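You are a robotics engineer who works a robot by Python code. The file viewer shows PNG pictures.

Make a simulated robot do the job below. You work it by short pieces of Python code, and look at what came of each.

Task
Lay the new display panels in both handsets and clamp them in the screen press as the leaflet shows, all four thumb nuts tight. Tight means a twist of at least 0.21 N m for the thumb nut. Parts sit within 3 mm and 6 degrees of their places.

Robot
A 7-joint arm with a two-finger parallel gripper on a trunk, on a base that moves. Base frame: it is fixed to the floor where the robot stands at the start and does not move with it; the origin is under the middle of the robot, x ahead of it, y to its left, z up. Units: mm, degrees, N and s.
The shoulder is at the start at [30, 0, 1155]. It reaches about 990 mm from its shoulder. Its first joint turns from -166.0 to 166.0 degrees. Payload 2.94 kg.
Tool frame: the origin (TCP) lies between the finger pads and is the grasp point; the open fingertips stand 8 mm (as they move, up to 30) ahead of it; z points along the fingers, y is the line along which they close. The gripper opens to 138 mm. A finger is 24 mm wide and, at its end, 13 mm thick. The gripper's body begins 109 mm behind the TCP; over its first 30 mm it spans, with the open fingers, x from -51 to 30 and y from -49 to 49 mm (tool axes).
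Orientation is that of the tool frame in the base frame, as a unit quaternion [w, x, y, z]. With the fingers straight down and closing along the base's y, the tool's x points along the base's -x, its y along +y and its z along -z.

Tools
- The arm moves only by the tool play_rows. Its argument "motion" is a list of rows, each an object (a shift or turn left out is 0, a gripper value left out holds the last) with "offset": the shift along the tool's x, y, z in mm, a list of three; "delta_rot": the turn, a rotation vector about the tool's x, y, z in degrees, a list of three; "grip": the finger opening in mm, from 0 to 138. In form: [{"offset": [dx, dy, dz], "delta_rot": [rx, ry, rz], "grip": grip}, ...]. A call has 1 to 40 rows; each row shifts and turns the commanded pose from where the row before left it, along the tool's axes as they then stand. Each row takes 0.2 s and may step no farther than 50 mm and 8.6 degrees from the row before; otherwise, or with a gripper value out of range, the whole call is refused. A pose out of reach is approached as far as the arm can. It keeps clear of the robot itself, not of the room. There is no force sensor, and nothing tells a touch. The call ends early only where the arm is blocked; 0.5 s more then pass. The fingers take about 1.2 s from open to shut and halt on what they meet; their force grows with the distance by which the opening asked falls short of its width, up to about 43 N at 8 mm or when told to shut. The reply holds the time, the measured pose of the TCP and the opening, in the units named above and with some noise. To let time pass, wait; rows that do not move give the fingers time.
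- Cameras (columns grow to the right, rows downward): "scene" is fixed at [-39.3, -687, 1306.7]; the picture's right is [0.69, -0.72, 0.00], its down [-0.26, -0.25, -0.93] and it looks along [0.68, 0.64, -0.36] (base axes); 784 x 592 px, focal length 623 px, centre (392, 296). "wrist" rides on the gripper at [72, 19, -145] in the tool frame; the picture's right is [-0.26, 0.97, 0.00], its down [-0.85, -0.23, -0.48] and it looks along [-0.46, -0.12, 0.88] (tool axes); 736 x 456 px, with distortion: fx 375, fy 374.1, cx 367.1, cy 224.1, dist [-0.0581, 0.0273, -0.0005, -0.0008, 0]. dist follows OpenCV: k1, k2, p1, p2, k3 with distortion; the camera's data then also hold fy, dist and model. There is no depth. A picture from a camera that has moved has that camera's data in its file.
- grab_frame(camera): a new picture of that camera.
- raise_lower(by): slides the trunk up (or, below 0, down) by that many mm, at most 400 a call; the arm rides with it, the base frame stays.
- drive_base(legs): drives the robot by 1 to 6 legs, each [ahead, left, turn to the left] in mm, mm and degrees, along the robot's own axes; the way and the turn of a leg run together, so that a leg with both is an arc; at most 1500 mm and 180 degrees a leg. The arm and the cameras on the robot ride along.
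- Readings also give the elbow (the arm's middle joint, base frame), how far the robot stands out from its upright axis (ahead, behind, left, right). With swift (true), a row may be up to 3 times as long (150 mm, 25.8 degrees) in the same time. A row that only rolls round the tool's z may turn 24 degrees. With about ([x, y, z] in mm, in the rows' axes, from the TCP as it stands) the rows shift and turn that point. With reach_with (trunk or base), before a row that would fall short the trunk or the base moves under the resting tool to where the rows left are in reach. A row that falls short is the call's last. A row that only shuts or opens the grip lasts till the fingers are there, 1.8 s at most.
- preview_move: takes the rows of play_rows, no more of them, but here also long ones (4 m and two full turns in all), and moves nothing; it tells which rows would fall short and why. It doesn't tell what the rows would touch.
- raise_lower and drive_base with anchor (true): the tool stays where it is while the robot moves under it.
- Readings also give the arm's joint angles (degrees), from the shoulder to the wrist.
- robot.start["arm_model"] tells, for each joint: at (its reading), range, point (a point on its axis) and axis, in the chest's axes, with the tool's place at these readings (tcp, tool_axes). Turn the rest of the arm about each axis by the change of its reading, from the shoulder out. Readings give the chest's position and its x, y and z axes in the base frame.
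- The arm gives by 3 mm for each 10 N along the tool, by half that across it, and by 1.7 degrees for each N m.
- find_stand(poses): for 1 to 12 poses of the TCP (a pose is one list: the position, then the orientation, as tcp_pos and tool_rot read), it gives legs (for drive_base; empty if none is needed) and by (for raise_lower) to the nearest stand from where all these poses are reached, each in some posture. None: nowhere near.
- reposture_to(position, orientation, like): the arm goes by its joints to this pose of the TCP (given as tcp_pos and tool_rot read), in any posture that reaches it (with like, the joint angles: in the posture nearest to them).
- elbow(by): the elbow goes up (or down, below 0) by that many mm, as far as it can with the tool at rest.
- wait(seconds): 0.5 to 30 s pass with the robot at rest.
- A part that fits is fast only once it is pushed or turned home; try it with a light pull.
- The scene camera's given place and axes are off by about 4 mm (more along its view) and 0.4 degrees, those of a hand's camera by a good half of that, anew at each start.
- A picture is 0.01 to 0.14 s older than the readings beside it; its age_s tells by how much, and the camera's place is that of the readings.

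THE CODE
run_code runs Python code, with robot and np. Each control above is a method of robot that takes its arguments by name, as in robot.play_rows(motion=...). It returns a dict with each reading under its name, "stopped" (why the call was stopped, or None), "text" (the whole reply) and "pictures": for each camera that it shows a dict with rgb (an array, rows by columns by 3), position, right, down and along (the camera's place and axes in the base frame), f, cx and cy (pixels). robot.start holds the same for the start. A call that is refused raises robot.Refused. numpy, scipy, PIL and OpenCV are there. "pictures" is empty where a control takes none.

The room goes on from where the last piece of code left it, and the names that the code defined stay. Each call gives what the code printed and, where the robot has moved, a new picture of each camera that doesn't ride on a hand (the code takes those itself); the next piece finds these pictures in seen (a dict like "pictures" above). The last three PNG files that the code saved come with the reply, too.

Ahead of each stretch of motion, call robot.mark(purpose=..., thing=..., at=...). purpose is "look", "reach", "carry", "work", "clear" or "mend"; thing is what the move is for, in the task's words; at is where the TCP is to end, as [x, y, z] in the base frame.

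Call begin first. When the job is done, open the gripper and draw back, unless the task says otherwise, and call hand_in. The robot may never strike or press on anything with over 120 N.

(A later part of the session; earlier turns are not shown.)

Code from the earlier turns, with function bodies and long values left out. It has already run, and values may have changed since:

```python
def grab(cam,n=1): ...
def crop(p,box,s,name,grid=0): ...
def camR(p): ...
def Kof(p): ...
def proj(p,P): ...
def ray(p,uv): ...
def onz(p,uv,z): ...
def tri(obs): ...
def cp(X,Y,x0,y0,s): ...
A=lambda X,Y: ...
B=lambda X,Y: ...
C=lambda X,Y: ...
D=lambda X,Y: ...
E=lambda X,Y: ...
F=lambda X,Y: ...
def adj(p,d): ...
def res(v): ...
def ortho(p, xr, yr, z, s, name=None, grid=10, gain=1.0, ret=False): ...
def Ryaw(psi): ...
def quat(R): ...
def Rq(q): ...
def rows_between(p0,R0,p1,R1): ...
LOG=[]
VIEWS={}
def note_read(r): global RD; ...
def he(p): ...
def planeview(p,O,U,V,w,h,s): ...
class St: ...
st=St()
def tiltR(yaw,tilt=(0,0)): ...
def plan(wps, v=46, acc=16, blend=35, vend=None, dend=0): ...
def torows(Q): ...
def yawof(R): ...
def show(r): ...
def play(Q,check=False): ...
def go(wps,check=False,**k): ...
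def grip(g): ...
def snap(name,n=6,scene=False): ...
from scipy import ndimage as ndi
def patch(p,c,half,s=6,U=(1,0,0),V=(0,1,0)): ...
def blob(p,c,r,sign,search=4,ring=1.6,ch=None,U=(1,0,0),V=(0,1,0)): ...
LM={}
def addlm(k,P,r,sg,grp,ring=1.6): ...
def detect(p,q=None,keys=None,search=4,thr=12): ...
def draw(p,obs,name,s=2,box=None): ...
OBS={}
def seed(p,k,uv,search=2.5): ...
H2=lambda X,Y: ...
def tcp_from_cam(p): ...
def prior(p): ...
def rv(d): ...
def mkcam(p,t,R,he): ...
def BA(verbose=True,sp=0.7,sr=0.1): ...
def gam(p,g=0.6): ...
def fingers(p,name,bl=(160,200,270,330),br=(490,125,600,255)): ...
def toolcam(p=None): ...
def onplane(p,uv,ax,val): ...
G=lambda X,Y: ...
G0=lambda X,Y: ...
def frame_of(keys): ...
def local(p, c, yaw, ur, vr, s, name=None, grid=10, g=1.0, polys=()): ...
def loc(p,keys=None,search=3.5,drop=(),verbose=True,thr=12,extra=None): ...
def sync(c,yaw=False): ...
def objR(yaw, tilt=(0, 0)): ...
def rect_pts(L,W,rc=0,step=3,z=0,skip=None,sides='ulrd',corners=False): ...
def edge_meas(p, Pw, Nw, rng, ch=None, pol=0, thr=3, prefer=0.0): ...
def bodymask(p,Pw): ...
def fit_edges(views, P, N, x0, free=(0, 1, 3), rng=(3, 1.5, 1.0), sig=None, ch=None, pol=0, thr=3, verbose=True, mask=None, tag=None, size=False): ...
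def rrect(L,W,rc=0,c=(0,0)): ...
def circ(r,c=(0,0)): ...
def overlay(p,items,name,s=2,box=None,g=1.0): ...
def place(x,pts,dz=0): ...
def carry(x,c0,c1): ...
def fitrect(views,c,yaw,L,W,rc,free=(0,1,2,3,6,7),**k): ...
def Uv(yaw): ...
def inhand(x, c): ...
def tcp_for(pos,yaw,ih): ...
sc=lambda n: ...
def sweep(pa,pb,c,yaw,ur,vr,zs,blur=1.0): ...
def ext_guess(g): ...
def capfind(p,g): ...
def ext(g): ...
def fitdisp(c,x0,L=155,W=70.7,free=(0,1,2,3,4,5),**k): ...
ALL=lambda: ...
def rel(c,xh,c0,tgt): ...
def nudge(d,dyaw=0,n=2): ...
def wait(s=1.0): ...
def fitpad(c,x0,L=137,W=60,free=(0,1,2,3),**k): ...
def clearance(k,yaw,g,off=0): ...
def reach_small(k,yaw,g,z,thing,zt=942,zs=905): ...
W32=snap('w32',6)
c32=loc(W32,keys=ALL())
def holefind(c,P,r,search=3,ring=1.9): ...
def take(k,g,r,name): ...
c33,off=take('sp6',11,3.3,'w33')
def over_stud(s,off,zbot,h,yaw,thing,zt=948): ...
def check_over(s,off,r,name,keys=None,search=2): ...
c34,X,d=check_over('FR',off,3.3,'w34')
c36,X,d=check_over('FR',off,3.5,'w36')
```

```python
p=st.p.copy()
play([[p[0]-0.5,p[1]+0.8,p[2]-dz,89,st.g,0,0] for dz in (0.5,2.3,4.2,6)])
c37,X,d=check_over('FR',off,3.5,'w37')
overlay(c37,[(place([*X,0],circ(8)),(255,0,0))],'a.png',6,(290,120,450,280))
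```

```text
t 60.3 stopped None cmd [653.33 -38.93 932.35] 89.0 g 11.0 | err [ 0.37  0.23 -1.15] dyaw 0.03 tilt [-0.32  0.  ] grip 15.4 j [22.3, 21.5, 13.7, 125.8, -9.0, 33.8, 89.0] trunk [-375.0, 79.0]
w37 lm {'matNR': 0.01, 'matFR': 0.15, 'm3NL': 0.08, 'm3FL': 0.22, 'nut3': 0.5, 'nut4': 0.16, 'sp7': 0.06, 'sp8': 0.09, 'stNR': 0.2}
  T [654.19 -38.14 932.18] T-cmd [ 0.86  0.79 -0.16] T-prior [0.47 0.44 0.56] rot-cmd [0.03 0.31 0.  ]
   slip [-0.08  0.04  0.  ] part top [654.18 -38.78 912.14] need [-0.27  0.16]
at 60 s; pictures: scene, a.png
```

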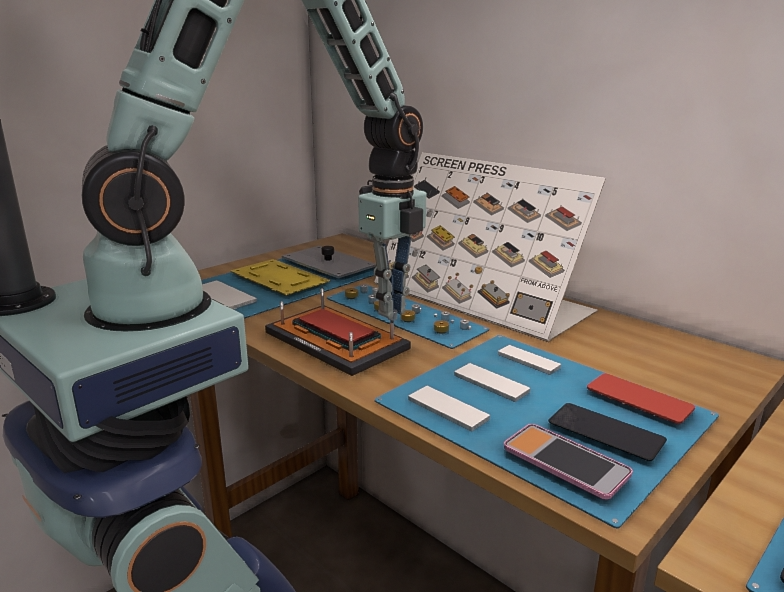

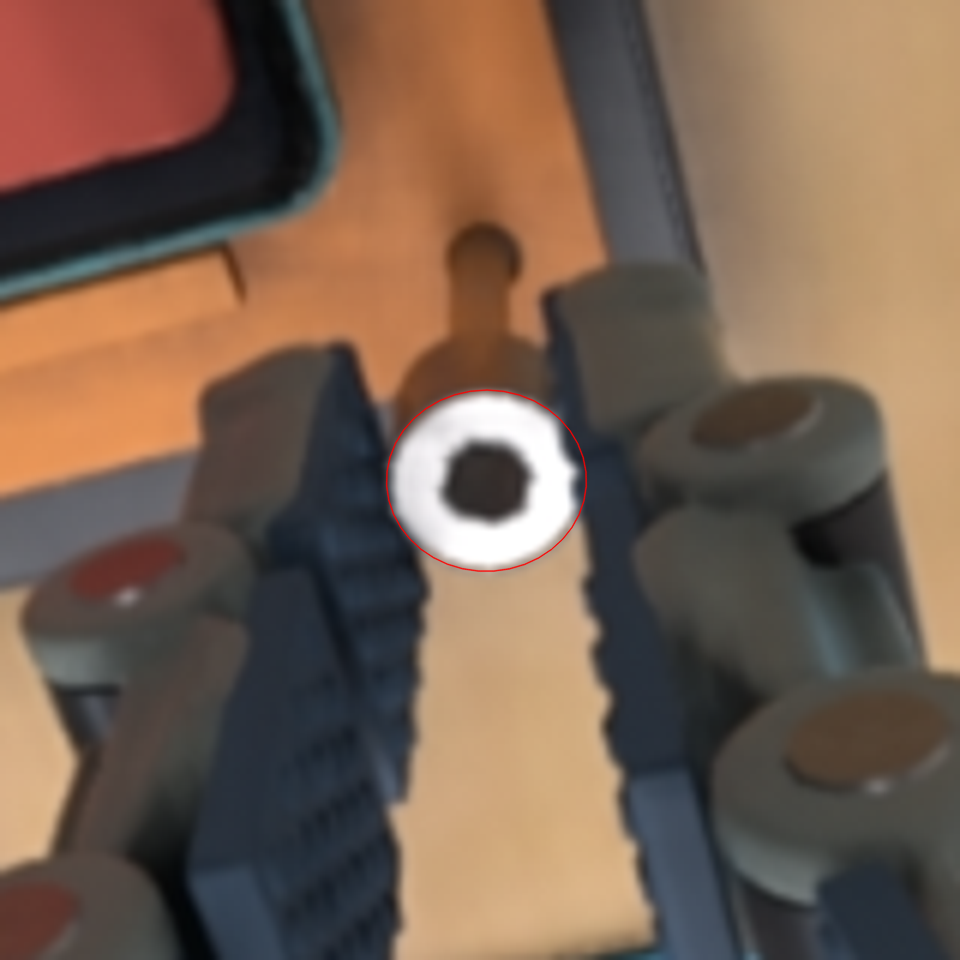

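```python
def slide_release(z,thing,gopen=23,name=None):
    tg=st.p.copy(); tg[2]=z
    robot.mark(purpose='carry',thing=thing,at=list(tg))
    go([dict(p=tg)],v=13,acc=7,vend=5,dend=3)
    robot.mark(purpose='clear',thing=thing,at=list(tg))
    grip(gopen)
    if name:
        p=snap(name,6); return loc(p,keys=ALL())
c38=slide_release(896.8,'spacer',name='w38')
P=LM['stFR']['P']
overlay(c38,[(place([P[0],P[1],z_,0],circ(8)),(255,0,0)) for z_ in (874.5,)],'a.png',6,(290,120,450,280))
def grasp_check(k,name):
    p=snap(name,6); c=loc(p,keys=ALL()); o_=c['TR'].T@(LM[k]['P']-c['T']); print(k,'in tool',o_); return c,o_
reach_small('sp7',89,25,880.6,'spacer')
c39,o_=grasp_check('sp7','w39'); draw(W32 if 0 else VIEWS['w39'],c39['obs'],'b.png')
```

```text
t 61.7 stopped None cmd [653.33 -38.93 896.8 ] 89.0 g 11.0 | err [-0.73  2.33 -0.8 ] dyaw 0.03 tilt [-0.32  0.  ] grip 15.4 j [20.2, 26.6, 11.5, 126.5, -11.0, 28.0, 90.8] trunk [-375.0, 79.0]
t 62.2 stopped None cmd [653.33 -38.93 896.8 ] 89.0 g 23.0 | err [-0.73  2.33 -0.7 ] dyaw 0.03 tilt [-0.32  0.  ] grip 22.8 j [20.2, 26.6, 11.5, 126.5, -11.0, 28.0, 90.8] trunk [-375.0, 79.0]
w38 lm {'matNR': 0.08, 'matFR': 0.22, 'm3NL': 0.18, 'm3FL': 0.34, 'nut3': 0.77, 'nut4': 0.15, 'sp7': 0.12, 'sp8': 0.14, 'stNR': 0.11, 'stFR': 0.49}
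  T [653.71 -37.54 895.56] T-cmd [ 0.38  1.39 -1.24] T-prior [ 0.28  0.2  -0.34] rot-cmd [ 0.01  0.33 -0.01]
t 64.9 stopped None cmd [804.71 -33.33 880.6 ] 89.0 g 25.0 | err [-0.41  1.13 -1.1 ] dyaw 0.03 tilt [-0.24 -0.08] grip 24.8 j [15.7, 44.4, 12.5, 95.0, -13.1, 42.3, 94.1] trunk [-375.0, 79.0]
w39 lm {'matFR': 1.29, 'm3NL': 0.51, 'm3FL': 0.55, 'nut3': 0.44, 'sp5': 0.5, 'sp8': 0.3, 'stFR': 0.5}
  T [805.48 -32.41 879.88] T-cmd [ 0.77  0.92 -0.72] T-prior [-0.02  0.15 -0.02] rot-cmd [-0.03  0.25  0.02]
sp7 in tool [-0.92 -0.67 19.84]
at 65 s; pictures: scene, a.png, b.png
```

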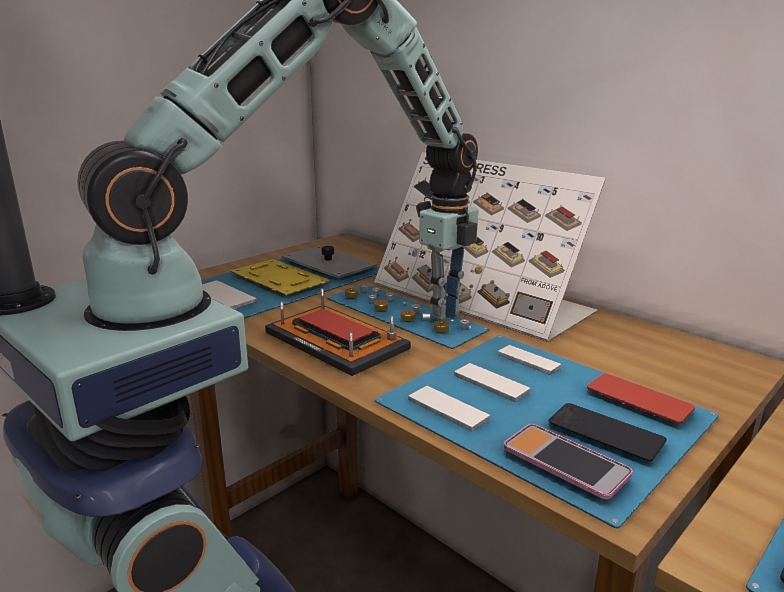

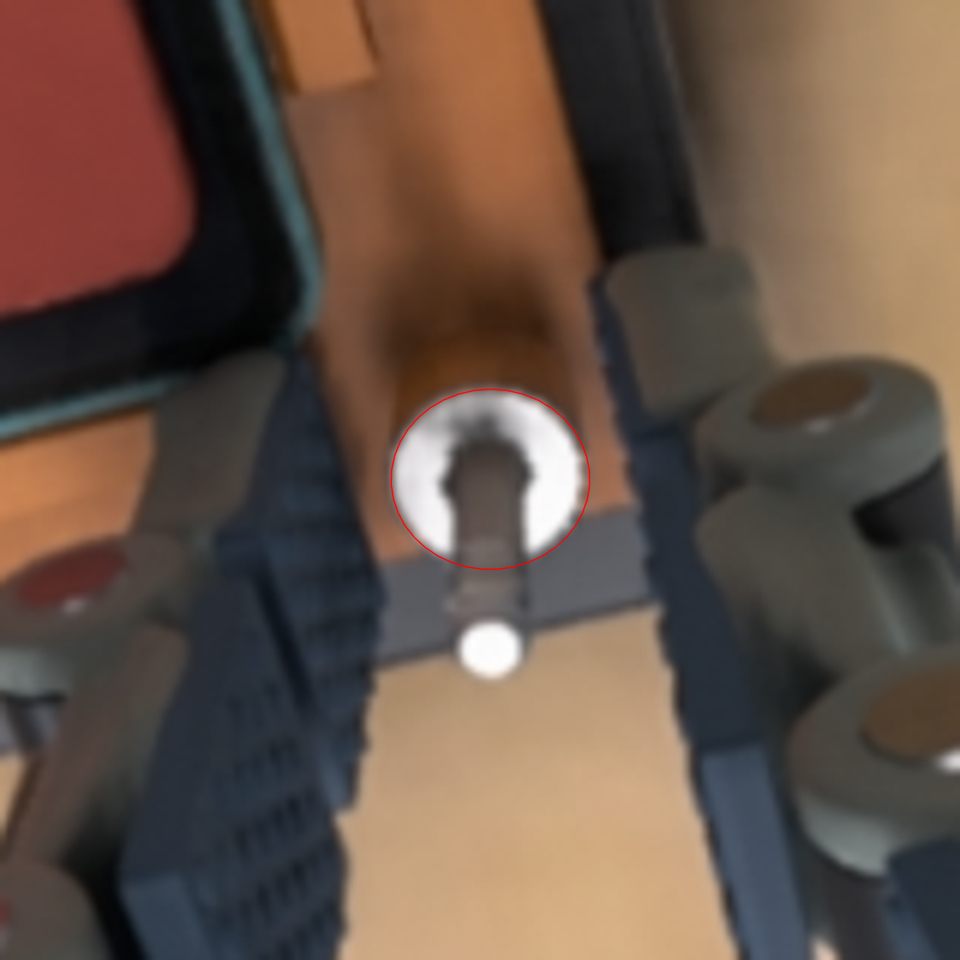

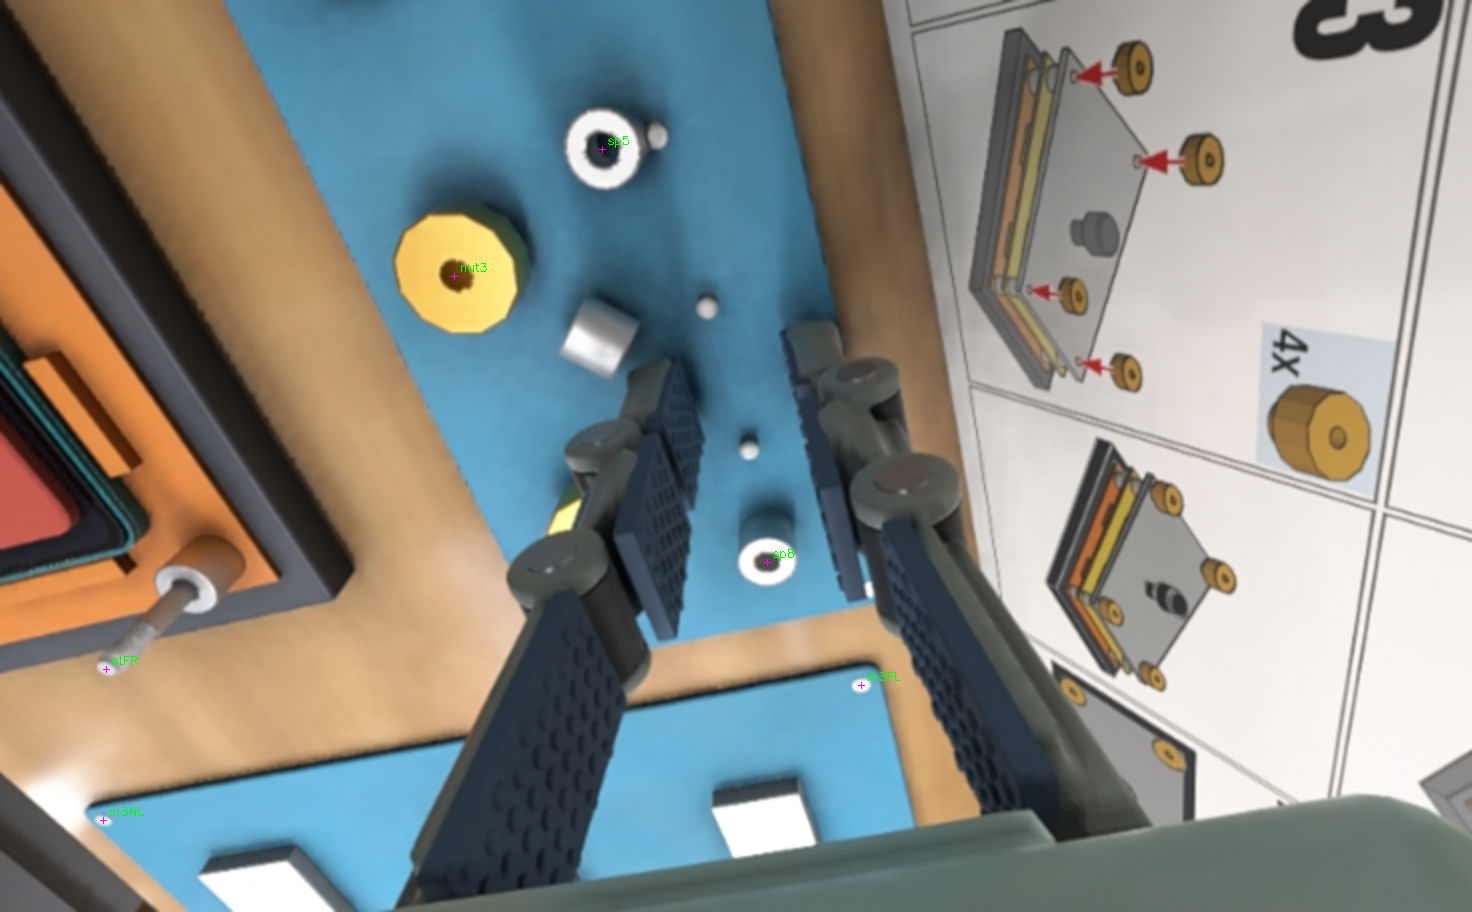

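```python
LM['sp7']['gone']=True
W39=snap('w39',10,True); c39=loc(W39,keys=ALL())
ortho(c39,(735,815),(-55,45),853.7,12,'a.png',grid=5)
overlay(sc('w39'),[],'b.png',14,(385,290,475,345),g=0.7)
sv=(st.p.copy(),st.yaw,st.g); st.p=np.array([653.33,-38.93,896.8]); st.g=23
P=LM['sp7']['P']; print(plan([dict(p=[653.33,-38.93,942],b=14),dict(p=[P[0],P[1],942],yaw=89,g=25,b=30),dict(p=[P[0],P[1],880.6])],v=42,acc=14,vend=6,dend=10))
st.p,st.yaw,st.g=sv
print(LOG[-1]['text'])
```

```text
w39 lm {'matFR': 1.31, 'm3NL': 0.51, 'm3FL': 0.55, 'nut3': 0.45, 'sp5': 0.49, 'sp8': 0.29, 'stFR': 0.51}
  T [805.47 -32.41 879.88] T-cmd [ 0.76  0.92 -0.72] T-prior [-0.02  0.15 -0.03] rot-cmd [-0.03  0.26  0.02]
[[653.33 -38.93 904.24  89.    23.     0.     0.  ]
 [653.33 -38.93 925.44  89.    23.     0.     0.  ]
 [676.99 -38.05 942.    89.    23.31   0.     0.  ]
 [718.61 -36.51 942.    89.    23.86   0.     0.  ]
 [760.22 -34.97 942.    89.    24.41   0.     0.  ]
 [798.12 -33.57 933.45  89.    24.91   0.     0.  ]
 [804.71 -33.33 906.39  89.    25.     0.     0.  ]
 [804.71 -33.33 891.59  89.    25.     0.     0.  ]
 [804.71 -33.33 885.5   89.    25.     0.     0.  ]
 [804.71 -33.33 880.6   89.    25.     0.     0.  ]]
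t: 64.9
tcp_pos: [804.3, -32.2, 879.5]
tool_rot: [-0.001, 0.713, 0.701, -0.002]
grip_width: 24.8
joint angles: [15.7, 44.4, 12.5, 95.0, -13.1, 42.3, 94.1]
elbow: [549.4, -37.6, 1389.6]
joints allow a turn about the tool's z of: [130.0, -300.0]
trunk travel left (down, up): [-375.0, 79.0]
robot x, y, heading: [250.8, 30.9, -0.2]
stands out: [604.0, 283.0, 283.0, 283.0]
chest position: [249.5, 28.9, 1155.4]
chest axes: [[1.0, -0.0013, 0.0001], [0.0013, 1.0, 0.0001], [-0.0001, -0.0001, 1.0]]
at 65 s; pictures: a.png, b.png
```

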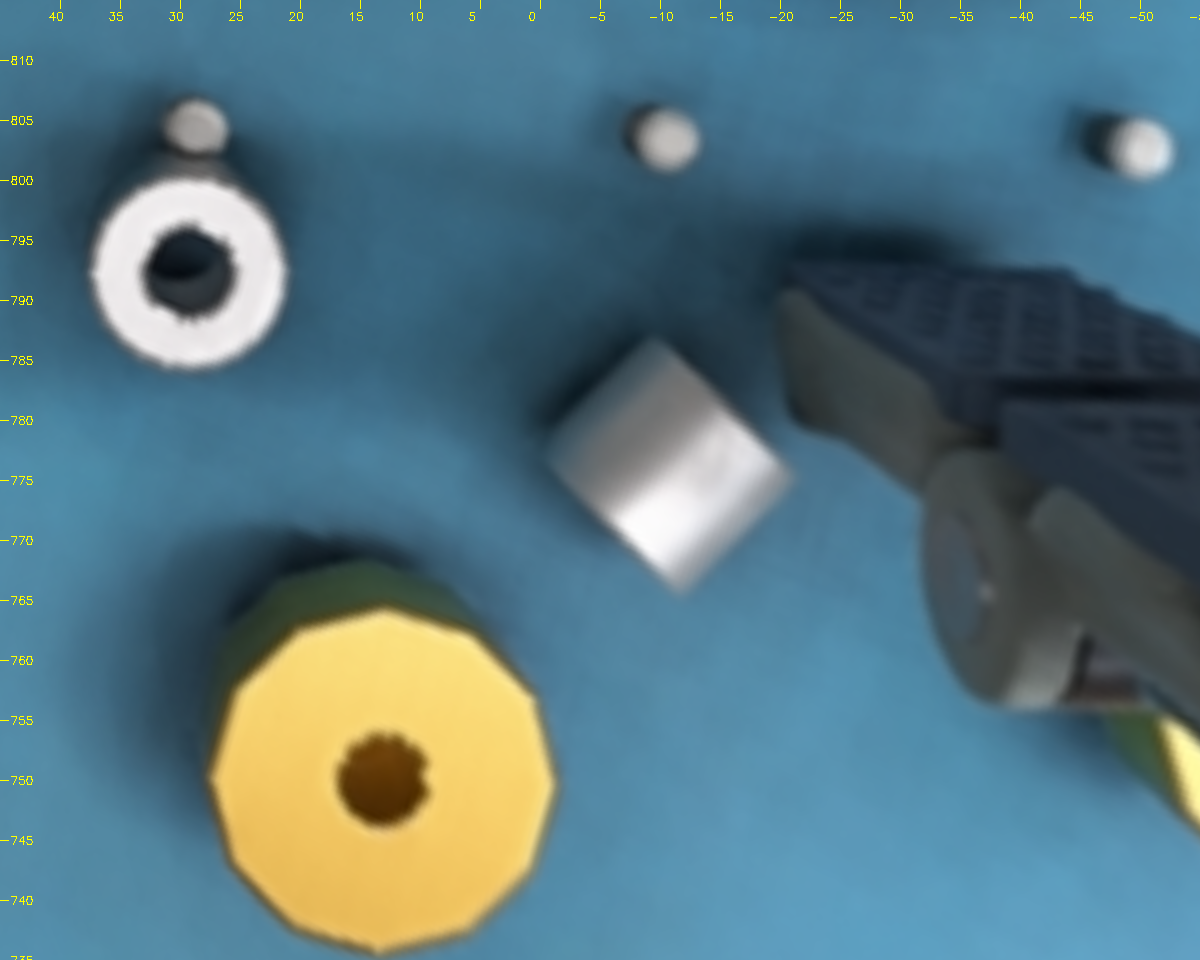

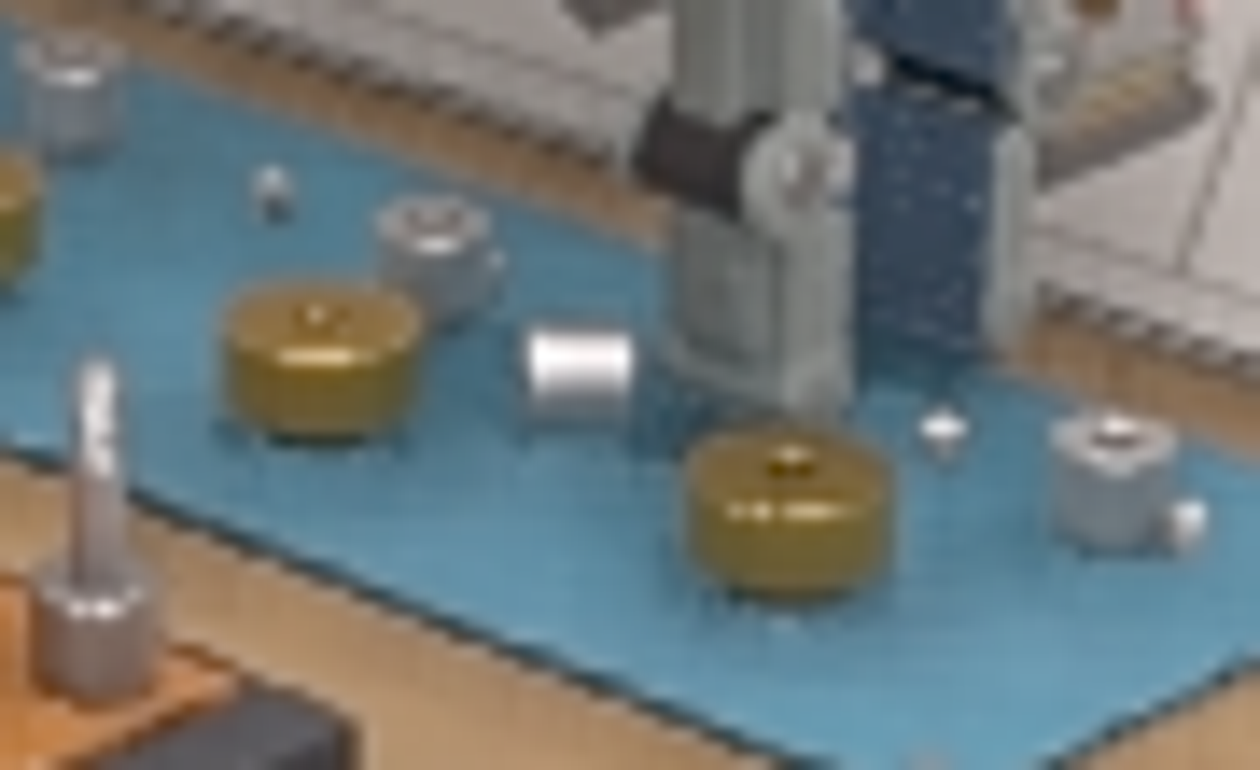

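```python
def plan(wps,v=42,acc=12,blend=35,vend=None,dend=0,alat=11):
    S=[np.r_[st.p,st.yaw,st.g,st.tilt]]; bl=[0]
    for w in wps:
        l=S[-1]; S.append(np.r_[w.get('p',l[:3]),w.get('yaw',l[3]),w.get('g',l[4]),w.get('tilt',l[5:7])].astype(float)); bl.append(w.get('b',blend))
    def dist(a,b): return max(np.linalg.norm(a[:3]-b[:3]),np.linalg.norm([a[3]-b[3],a[5]-b[5],a[6]-b[6]])*46/8.2,1e-6)
    pts=[S[0]]
    for i in range(1,len(S)-1):
        a,b,c=S[i-1],S[i],S[i+1]
        f1=min(bl[i]/dist(a,b),0.5 if i>1 else 0.8); f2=min(bl[i]/dist(b,c),0.5 if i<len(S)-2 else 0.8)
        q0=b+(a-b)*f1; q2=b+(c-b)*f2
        for t in np.linspace(0,1,60): pts.append((1-t)**2*q0+2*t*(1-t)*b+t*t*q2)
    pts.append(S[-1]); pts=np.array(pts)
    cs_=np.r_[0,np.cumsum([dist(pts[i],pts[i+1]) for i in range(len(pts)-1)])]; Ltot=cs_[-1]
    n=max(40,int(Ltot/0.5)); ss=np.linspace(0,Ltot,n+1); ds=ss[1]
    XYZ=np.stack([np.interp(ss,cs_,pts[:,j]) for j in range(3)],1)
    k=np.linalg.norm(ndi.gaussian_filter1d(np.gradient(np.gradient(XYZ,ds,axis=0),ds,axis=0),max(1,2/ds),axis=0),axis=1)
    vv=np.minimum(v,np.sqrt(alat/np.maximum(k,1e-6)))
    if vend: vv[ss>=Ltot-dend]=np.minimum(vv[ss>=Ltot-dend],vend)
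    vv[0]=vv[-1]=0
    for i in range(1,n+1): vv[i]=min(vv[i],np.sqrt(vv[i-1]**2+2*acc*ds))
    for i in range(n-1,-1,-1): vv[i]=min(vv[i],np.sqrt(vv[i+1]**2+2*acc*ds))
    tt_=np.r_[0,np.cumsum(2*ds/(vv[1:]+vv[:-1]))]; m=max(1,int(np.ceil(tt_[-1]-0.1)))
    sn=np.interp(np.arange(1,m+1)*tt_[-1]/m,tt_,ss)
    Q=np.array([[np.interp(s,cs_,pts[:,j]) for j in range(7)] for s in sn])
    # the opening changes in steps of 3 mm or more only
    g=st.g; gf=Q[-1,4]
    for q in Q:
        if abs(q[4]-gf)<3.2 and abs(q[4]-st.g)>1e-6: q[4]=gf
        elif abs(q[4]-g)<3.2: q[4]=g
        g=q[4]
    return Q
def lean(phi,th): return th*np.array([-np.sin(np.radians(phi)),np.cos(np.radians(phi))])
SPL=np.array([776.2,-10.8,853.8]); phi=136.7; av=-Uv(phi)
Rp=tiltR(phi,lean(phi,40)); print(Rp)
C1=SPL-0.95*av-[0,0,5.5]
tpick=C1-12*Rp[:,0]-ext(16)*Rp[:,2]; print(tpick,'open corner z',(tpick+12*Rp[:,0]+ext(28)*Rp[:,2])[2])
offL=Rp.T@(SPL-tpick); print('spacer in tool',offL,'axis in tool',Rp.T@av)
Q1=plan([dict(p=st.p+[0,0,50],b=25),dict(p=tpick+[0,0,45],yaw=phi,tilt=lean(phi,40),g=29,b=15),dict(p=tpick+[0,0,24])],v=36,acc=10,vend=6,dend=3)
print(Q1); print(robot.preview_move(motion=torows(Q1))['text'])
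R_now=st.R
for yp in (90,105,120,136.7):
    Rl=tiltR(yp,lean(yp,-50)); tl=LM['stNR']['P']+[0,0,12]-Rl@offL
    rows=[rows_between(st.p,R_now,tpick+[0,0,45],Rp),rows_between(tpick+[0,0,45],Rp,tpick,Rp),rows_between(tpick,Rp,tpick+[0,0,90],Rp),rows_between(tpick+[0,0,90],Rp,tl+[0,0,30],Rl),rows_between(tl+[0,0,30],Rl,tl-[0,0,30],Rl)]
    print(yp,tl,Rl@(Rp.T@av),robot.preview_move(motion=rows)['text'])
```

```text
[[-0.56  0.69  0.47]
 [ 0.53  0.73 -0.44]
 [-0.64  0.   -0.77]]
[769.83  -4.8  876.27] open corner z 847.5027792126025
spacer in tool [ 7.74 -0.   22.84] axis in tool [-0.77 -0.    0.64]
[[804.71 -33.33 885.57  89.    25.     0.     0.  ]
 [804.71 -33.33 900.46  89.    25.     0.     0.  ]
 [804.4  -33.07 920.11  89.43  25.    -0.25  -0.26]
 [803.2  -32.09 928.97  91.07  25.    -1.19  -1.26]
 [801.17 -30.43 929.65  93.84  25.    -2.78  -2.95]
 [798.16 -27.97 928.85  97.96  25.    -5.15  -5.47]
 [794.58 -25.04 927.89 102.86  29.    -7.97  -8.46]
 [790.99 -22.11 926.93 107.76  29.   -10.79 -11.45]
 [787.41 -19.18 925.97 112.66  29.   -13.61 -14.44]
 [783.83 -16.24 925.01 117.56  29.   -16.42 -17.43]
 [780.24 -13.31 924.06 122.46  29.   -19.24 -20.42]
 [776.66 -10.38 923.1  127.36  29.   -22.06 -23.41]
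 [773.53  -7.82 922.26 131.64  29.   -24.52 -26.02]
 [771.39  -6.08 921.69 134.56  29.   -26.2  -27.81]
 [770.17  -5.08 917.28 136.23  29.   -27.16 -28.82]
 [769.83  -4.8  904.83 136.7   29.   -27.43 -29.11]
 [769.83  -4.8  900.27 136.7   29.   -27.43 -29.11]]
every row is in reach
90 [561.93 -59.2  923.28] [-0.  0. -1.] every row is in reach
105 [567.75 -58.43 923.28] [-0.  0. -1.] every row is in reach
120 [573.17 -56.19 923.28] [-0.  0. -1.] every row is in reach
136.7 [578.28 -52.14 923.28] [-0.  0. -1.] every row is in reach
at 65 s; pictures: scene
```

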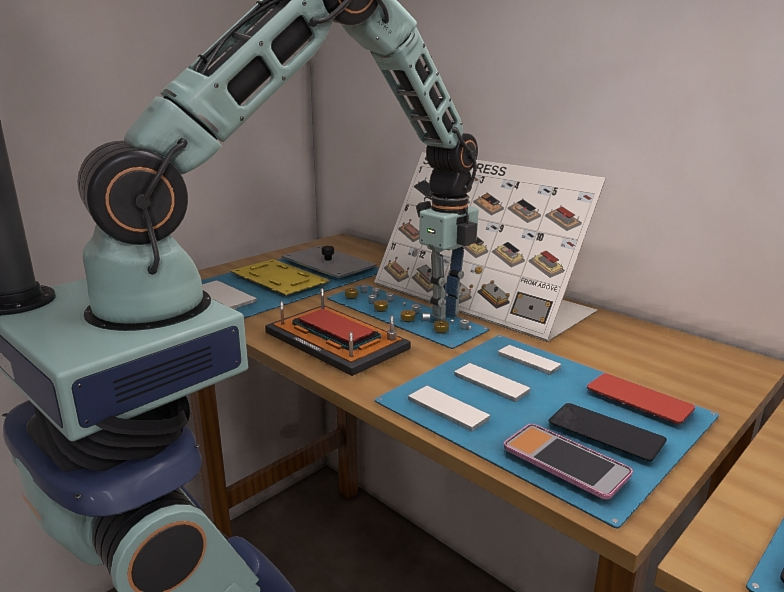

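```python
robot.mark(purpose='mend',thing='spacer',at=list(tpick))
play(Q1)
W40=snap('w40',8,True); c40=loc(W40,keys=ALL())
def cyl(c,axis,r,h):
    axis=np.array(axis,float); e1=np.cross(axis,[0.3,0.2,1.]); e1/=np.linalg.norm(e1); e2=np.cross(axis,e1); an=np.linspace(0,2*np.pi,30)
    ring=r*(np.cos(an)[:,None]*e1+np.sin(an)[:,None]*e2); return [c+ring+axis*h/2,c+ring-axis*h/2]
draw(W40,c40.get('obs',{}),'a.png')
overlay(c40,[(q,(255,0,0)) for q in cyl(SPL,av,8,14)],'b.png',6,(280,80,460,260))
```

```text
t 68.5 stopped None cmd [769.83  -4.8  900.27] 136.7 g 29.0 | err [ 0.27  2.2  -1.57] dyaw 0.05 tilt [ 27.05 -25.41] grip 29.0 j [-42.4, 40.2, -32.5, 127.5, -100.2, 15.3, 161.2] trunk [-375.0, 79.0]
w40 lm {'matNR': 0.09, 'nut3': 0.18, 'nut4': 0.38, 'sp5': 0.17, 'stFR': 0.07}
  T [771.53  -3.63 899.92] T-cmd [ 1.7   1.17 -0.35] T-prior [ 1.19 -0.3   0.24] rot-cmd [-0.26 -0.29 -0.01]
at 69 s; pictures: scene, a.png, b.png
```

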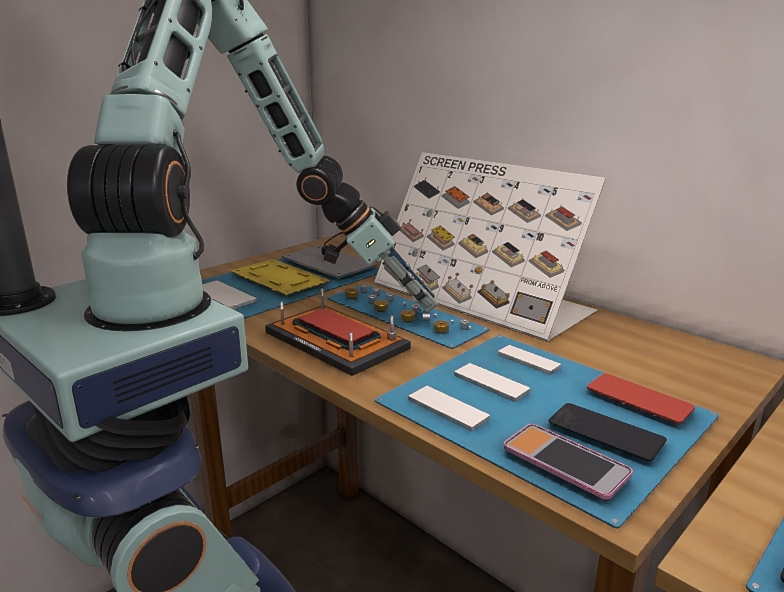

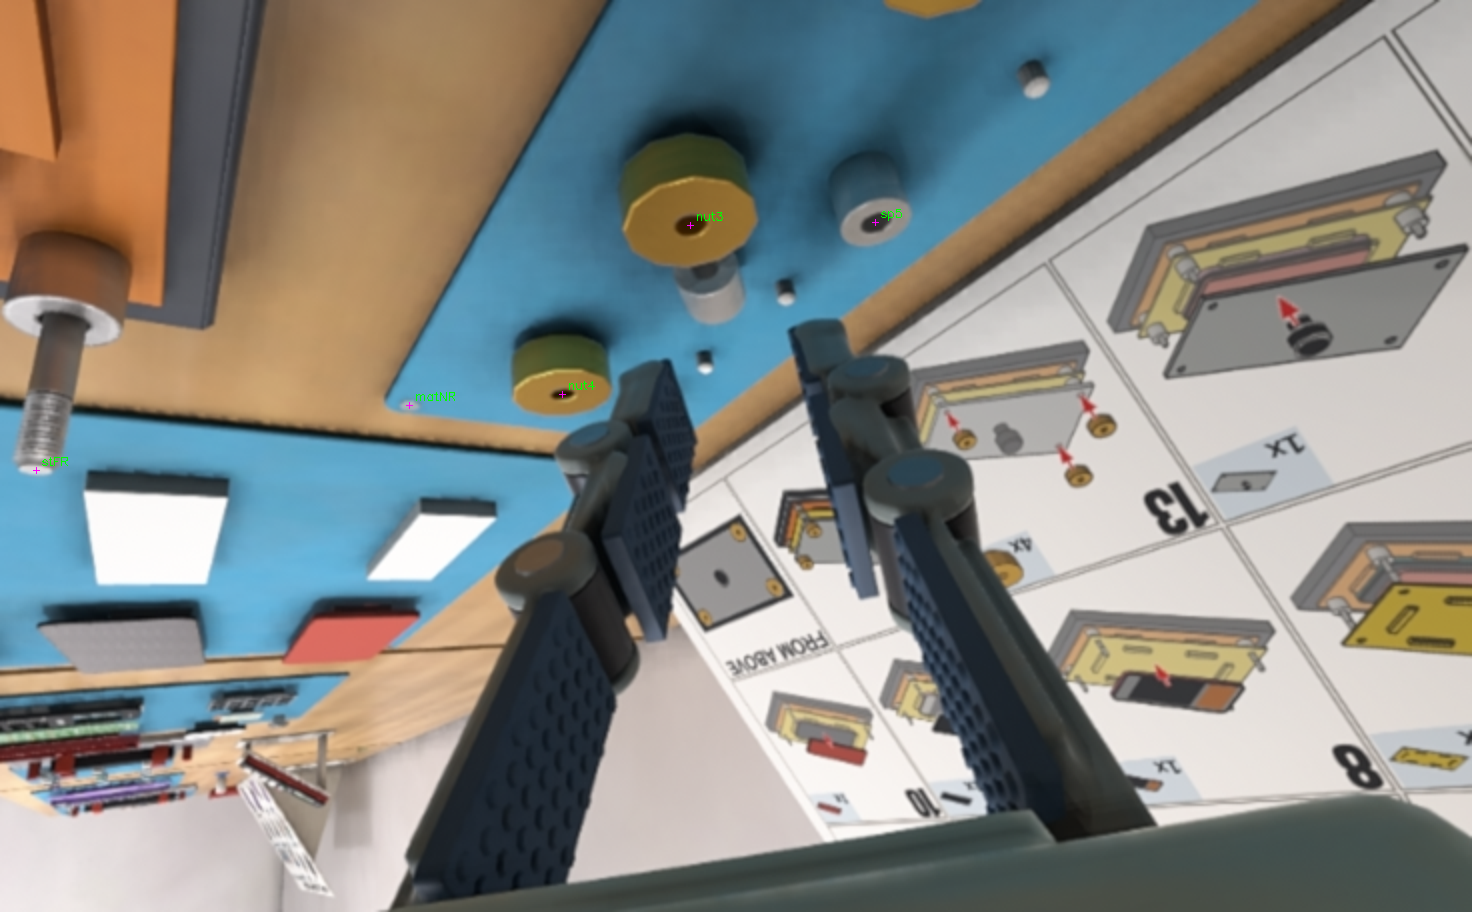

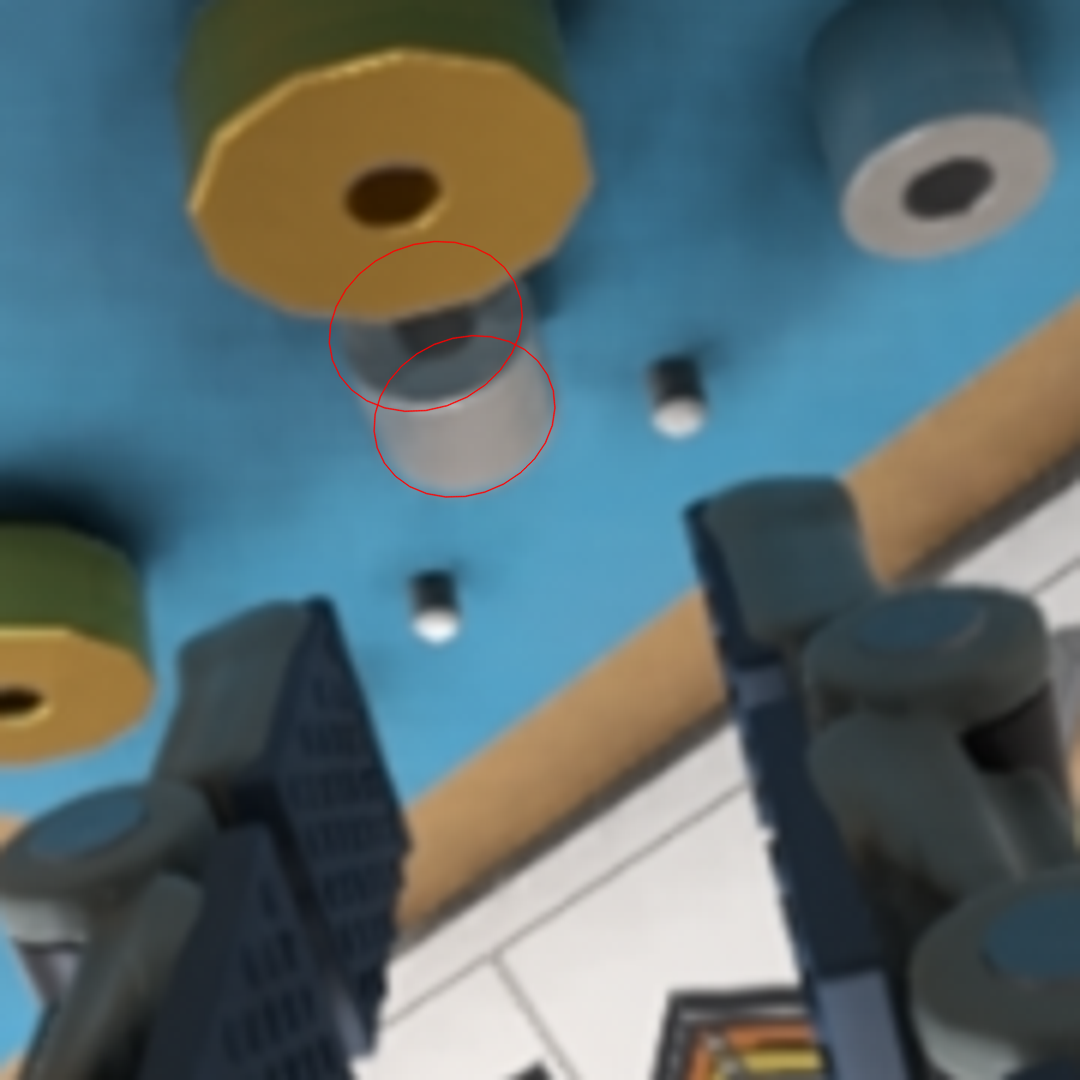

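```python
tg=tpick+[-1.0,-0.8,0.5]
go([dict(p=tg)],v=6,acc=5,vend=3,dend=3,check=True)
W41=snap('w41',8,True); c41=loc(W41,keys=ALL())
print('spacer in tool',c41['TR'].T@(SPL-c41['T']),'corner z',(c41['T']+c41['TR']@[12,0,ext(29)])[2])
overlay(c41,[(q,(255,0,0)) for q in cyl(SPL,av,8,14)],'b.png',6,(280,80,460,260))
overlay(sc('w41'),[],'c.png',12,(375,275,475,345),g=0.7)
```

```text
t 70.1 stopped None cmd [768.83  -5.6  876.77] 136.7 g 29.0 | err [ 0.67  1.5  -0.87] dyaw 0.02 tilt [ 27.01 -25.29] grip 29.0 j [-33.5, 41.3, -22.2, 126.9, -107.1, 21.4, 166.7] trunk [-375.0, 79.0]
w41 lm {'matNR': 0.26, 'nut2': 0.04, 'nut3': 0.03, 'sp4': 0.18, 'sp5': 0.52, 'stFR': 0.21}
  T [770.9   -4.85 877.28] T-cmd [2.07 0.74 0.51] T-prior [ 1.34 -0.75  0.74] rot-cmd [-0.08 -0.28  0.12]
spacer in tool [ 9.11 -0.76 23.05] corner z 848.5035237254473
at 70 s; pictures: scene, b.png, c.png
```

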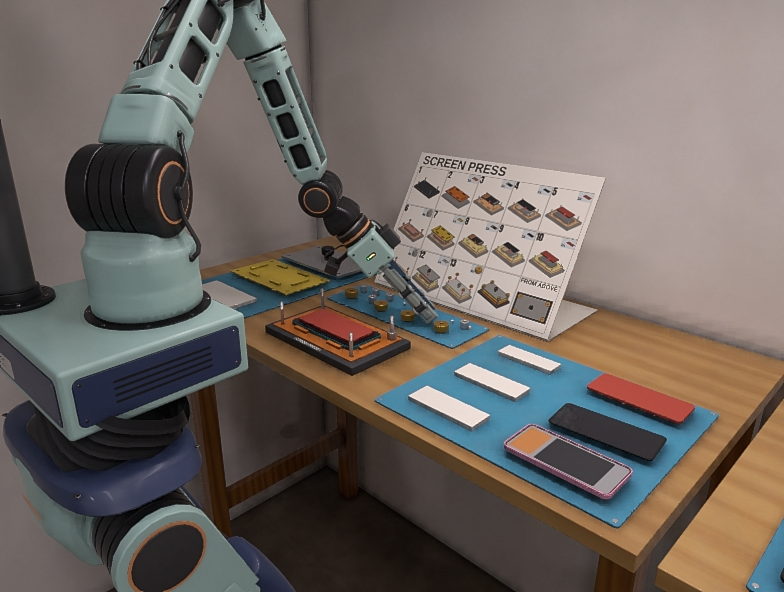

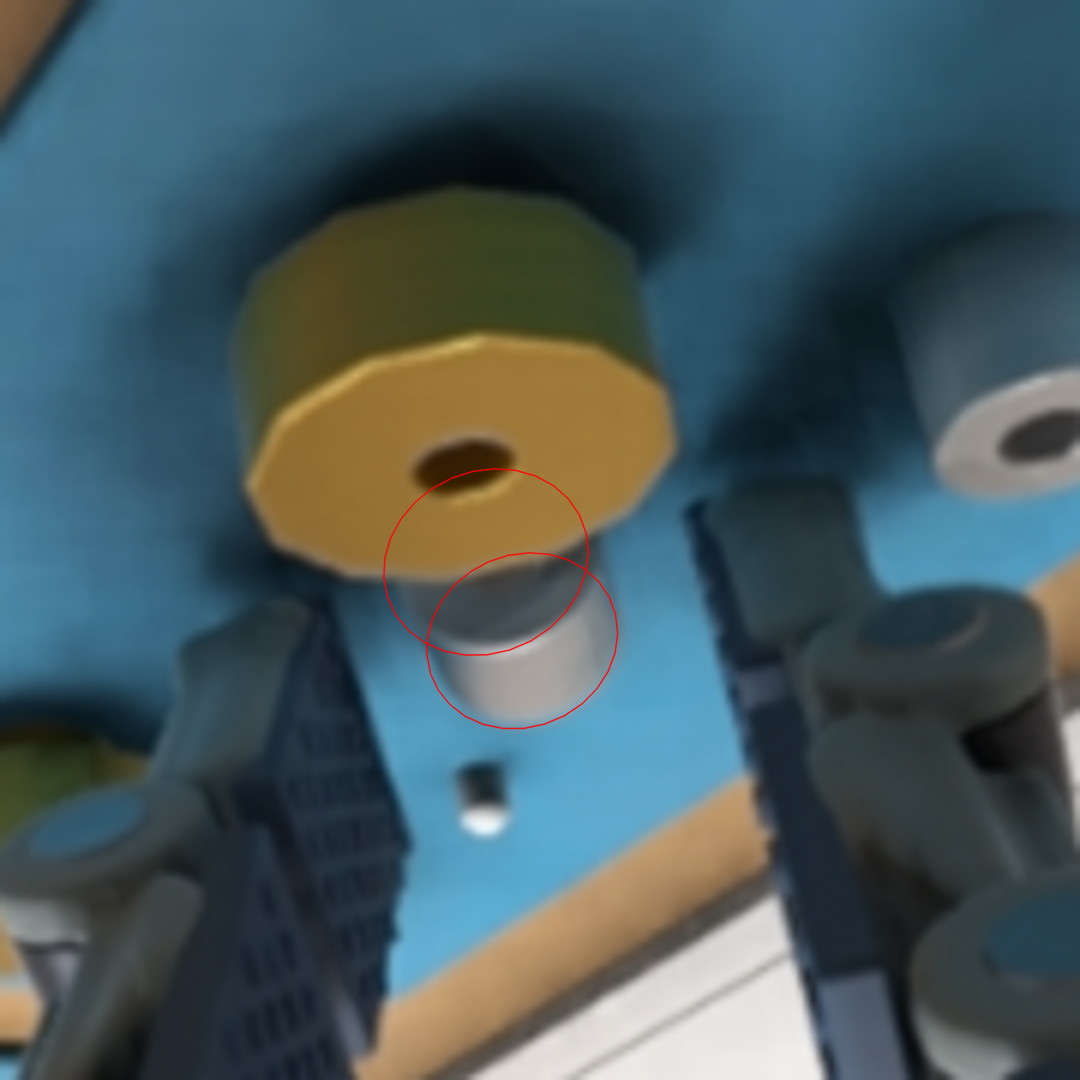

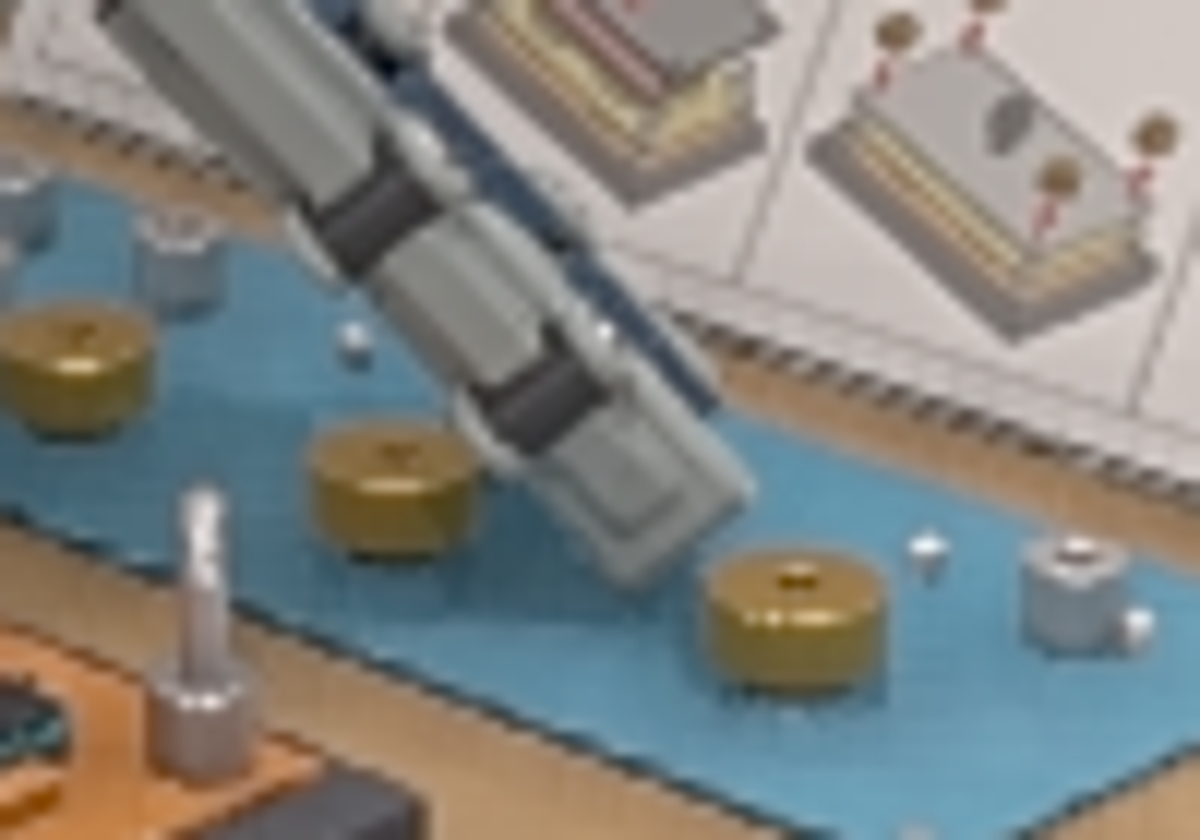

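```python
nudge([-1.0,0.2,-1.2],0,2)
p=st.p; play([[*p,st.yaw,g,*st.tilt] for g in (24,20,16,10,10,10)])
W42=snap('w42',8,True); c42=loc(W42,keys=ALL())
offL=c42['TR'].T@(SPL-c42['T']); print('spacer in tool',offL,'corner z',(c42['T']+c42['TR']@[12,0,ext(16)])[2]); offL[1]=0.1
axL=c42['TR'].T@av; axL[1]=0; axL/=np.linalg.norm(axL); print(axL)
overlay(c42,[(q,(255,0,0)) for q in cyl(c42['T']+c42['TR']@offL,c42['TR']@axL,8,14)],'b.png',6,(280,80,460,260))
```

```text
t 70.8 stopped None cmd [767.83  -5.4  875.57] 136.7 g 29.0 | err [-0.43 -0.2  -2.07] dyaw 0.05 tilt [ 27.05 -25.41] grip 29.0 j [-33.2, 41.4, -21.8, 127.3, -108.2, 21.8, 168.0] trunk [-375.0, 79.0]
t 72.6 stopped None cmd [767.83  -5.4  875.57] 136.7 g 10.0 | err [-0.13 -0.4  -2.37] dyaw 0.19 tilt [ 26.92 -25.1 ] grip 14.7 j [-33.0, 41.3, -21.9, 127.2, -108.0, 21.2, 167.4] trunk [-375.0, 79.0]
w42 lm {'matNR': 0.25, 'nut2': 0.12, 'nut3': 0.12, 'nut4': 0.37, 'sp4': 0.2, 'sp5': 0.31, 'stFR': 0.15}
  T [768.93  -5.46 875.05] T-cmd [ 1.11 -0.06 -0.52] T-prior [ 1.18 -0.25  0.47] rot-cmd [ 0.16 -0.04  0.14]
spacer in tool [ 6.77  1.02 22.05] corner z 847.0700351621858
[-0.77  0.    0.64]
at 73 s; pictures: scene, b.png
```

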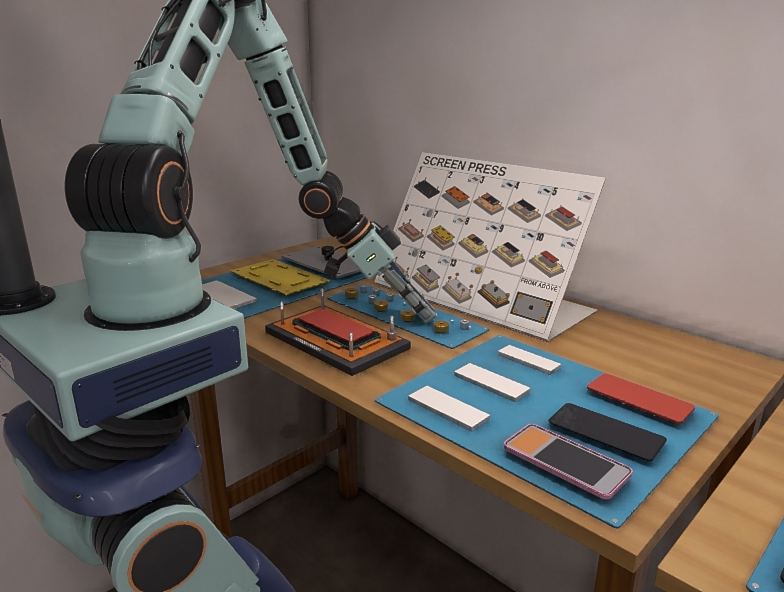

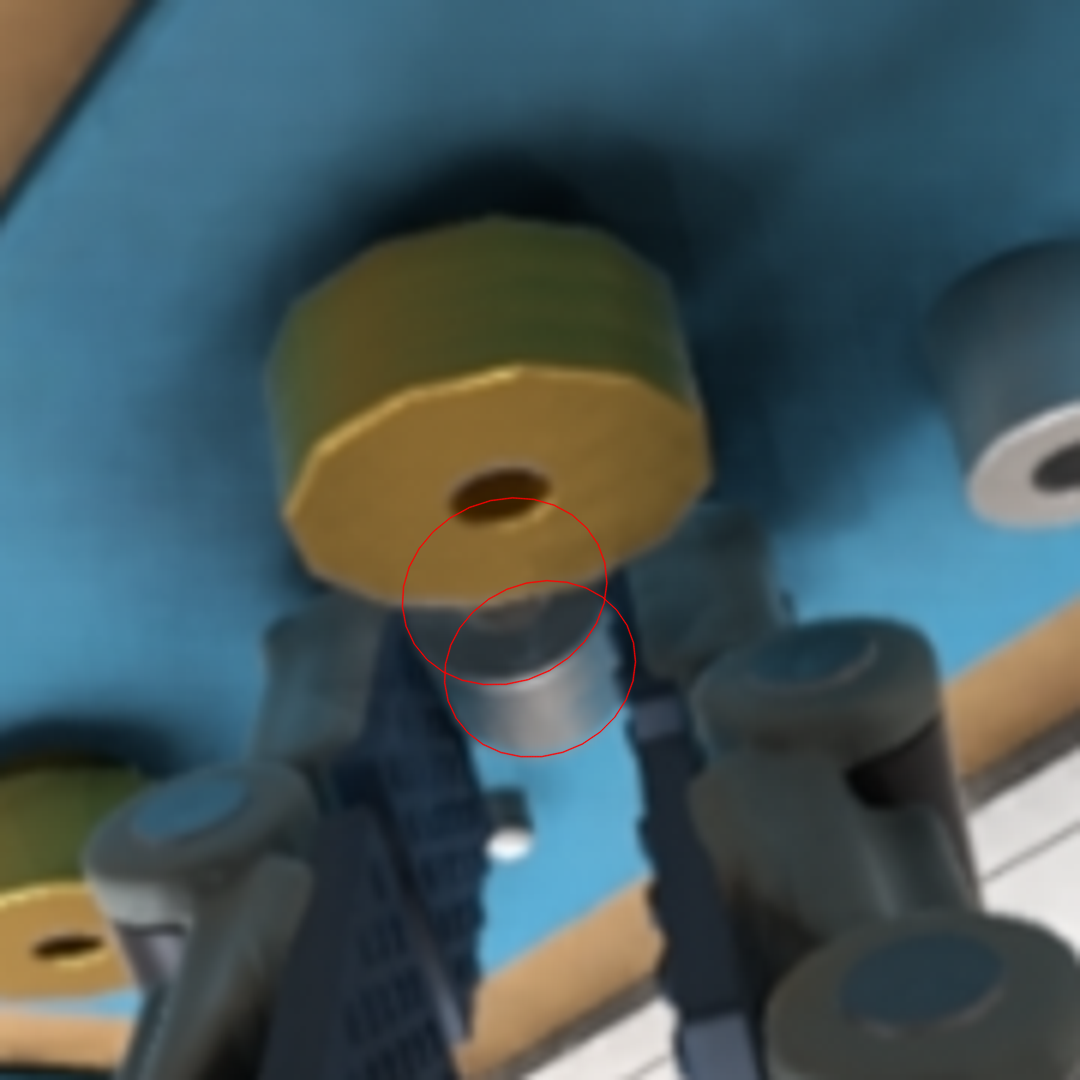

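```python
yp=105; Rl=tiltR(yp,lean(yp,-50)); tl=LM['stNR']['P']+[0,0,21.5]-Rl@offL-[0.6,0.5,0]; print(tl,Rl@axL)
Q=plan([dict(p=st.p+[0,0,85],b=40),dict(p=[tl[0],tl[1],965],yaw=yp,tilt=lean(yp,-50),b=25),dict(p=tl)],v=34,acc=9,vend=5,dend=6)
print(len(Q),robot.preview_move(motion=torows(Q))['text'])
robot.mark(purpose='mend',thing='spacer',at=list(tl))
play(Q,True)
W43=snap('w43',8,True); c43=loc(W43,keys=ALL())
Xc=c43['T']+c43['TR']@offL; ax=c43['TR']@axL; print(Xc,ax)
draw(W43,c43.get('obs',{}),'a.png')
overlay(c43,[(q,(255,0,0)) for q in cyl(Xc,ax,8,14)]+[(place([*LM['stNR']['P'],0],circ(3)),(255,0,255))],'b.png',8,(310,120,430,240))
overlay(sc('w43'),[],'c.png',12,(310,280,410,370),g=0.7)
```

```text
[566.73 -57.77 933.01] [ 0. -0. -1.]
25 every row is in reach
t 78.1 stopped None cmd [566.73 -57.77 933.01] 105.0 g 10.0 | err [ 1.17  1.87 -0.81] dyaw 0.02 tilt [-11.28  42.43] grip 14.7 j [59.3, 43.2, 23.5, 113.2, 14.3, 67.9, 28.7] trunk [-375.0, 79.0]
w43 lm {'matNR': 0.09, 'nut2': 0.06, 'nut3': 0.39, 'sp3': 0.02, 'stFR': 0.17}
  T [567.14 -55.7  933.7 ] T-cmd [0.41 2.07 0.68] T-prior [-0.63  1.29  1.29] rot-cmd [ 0.15 -0.07  0.05]
[561.73 -35.14 924.76] [ 0.  0. -1.]
at 78 s; pictures: scene, a.png, b.png, c.png
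```

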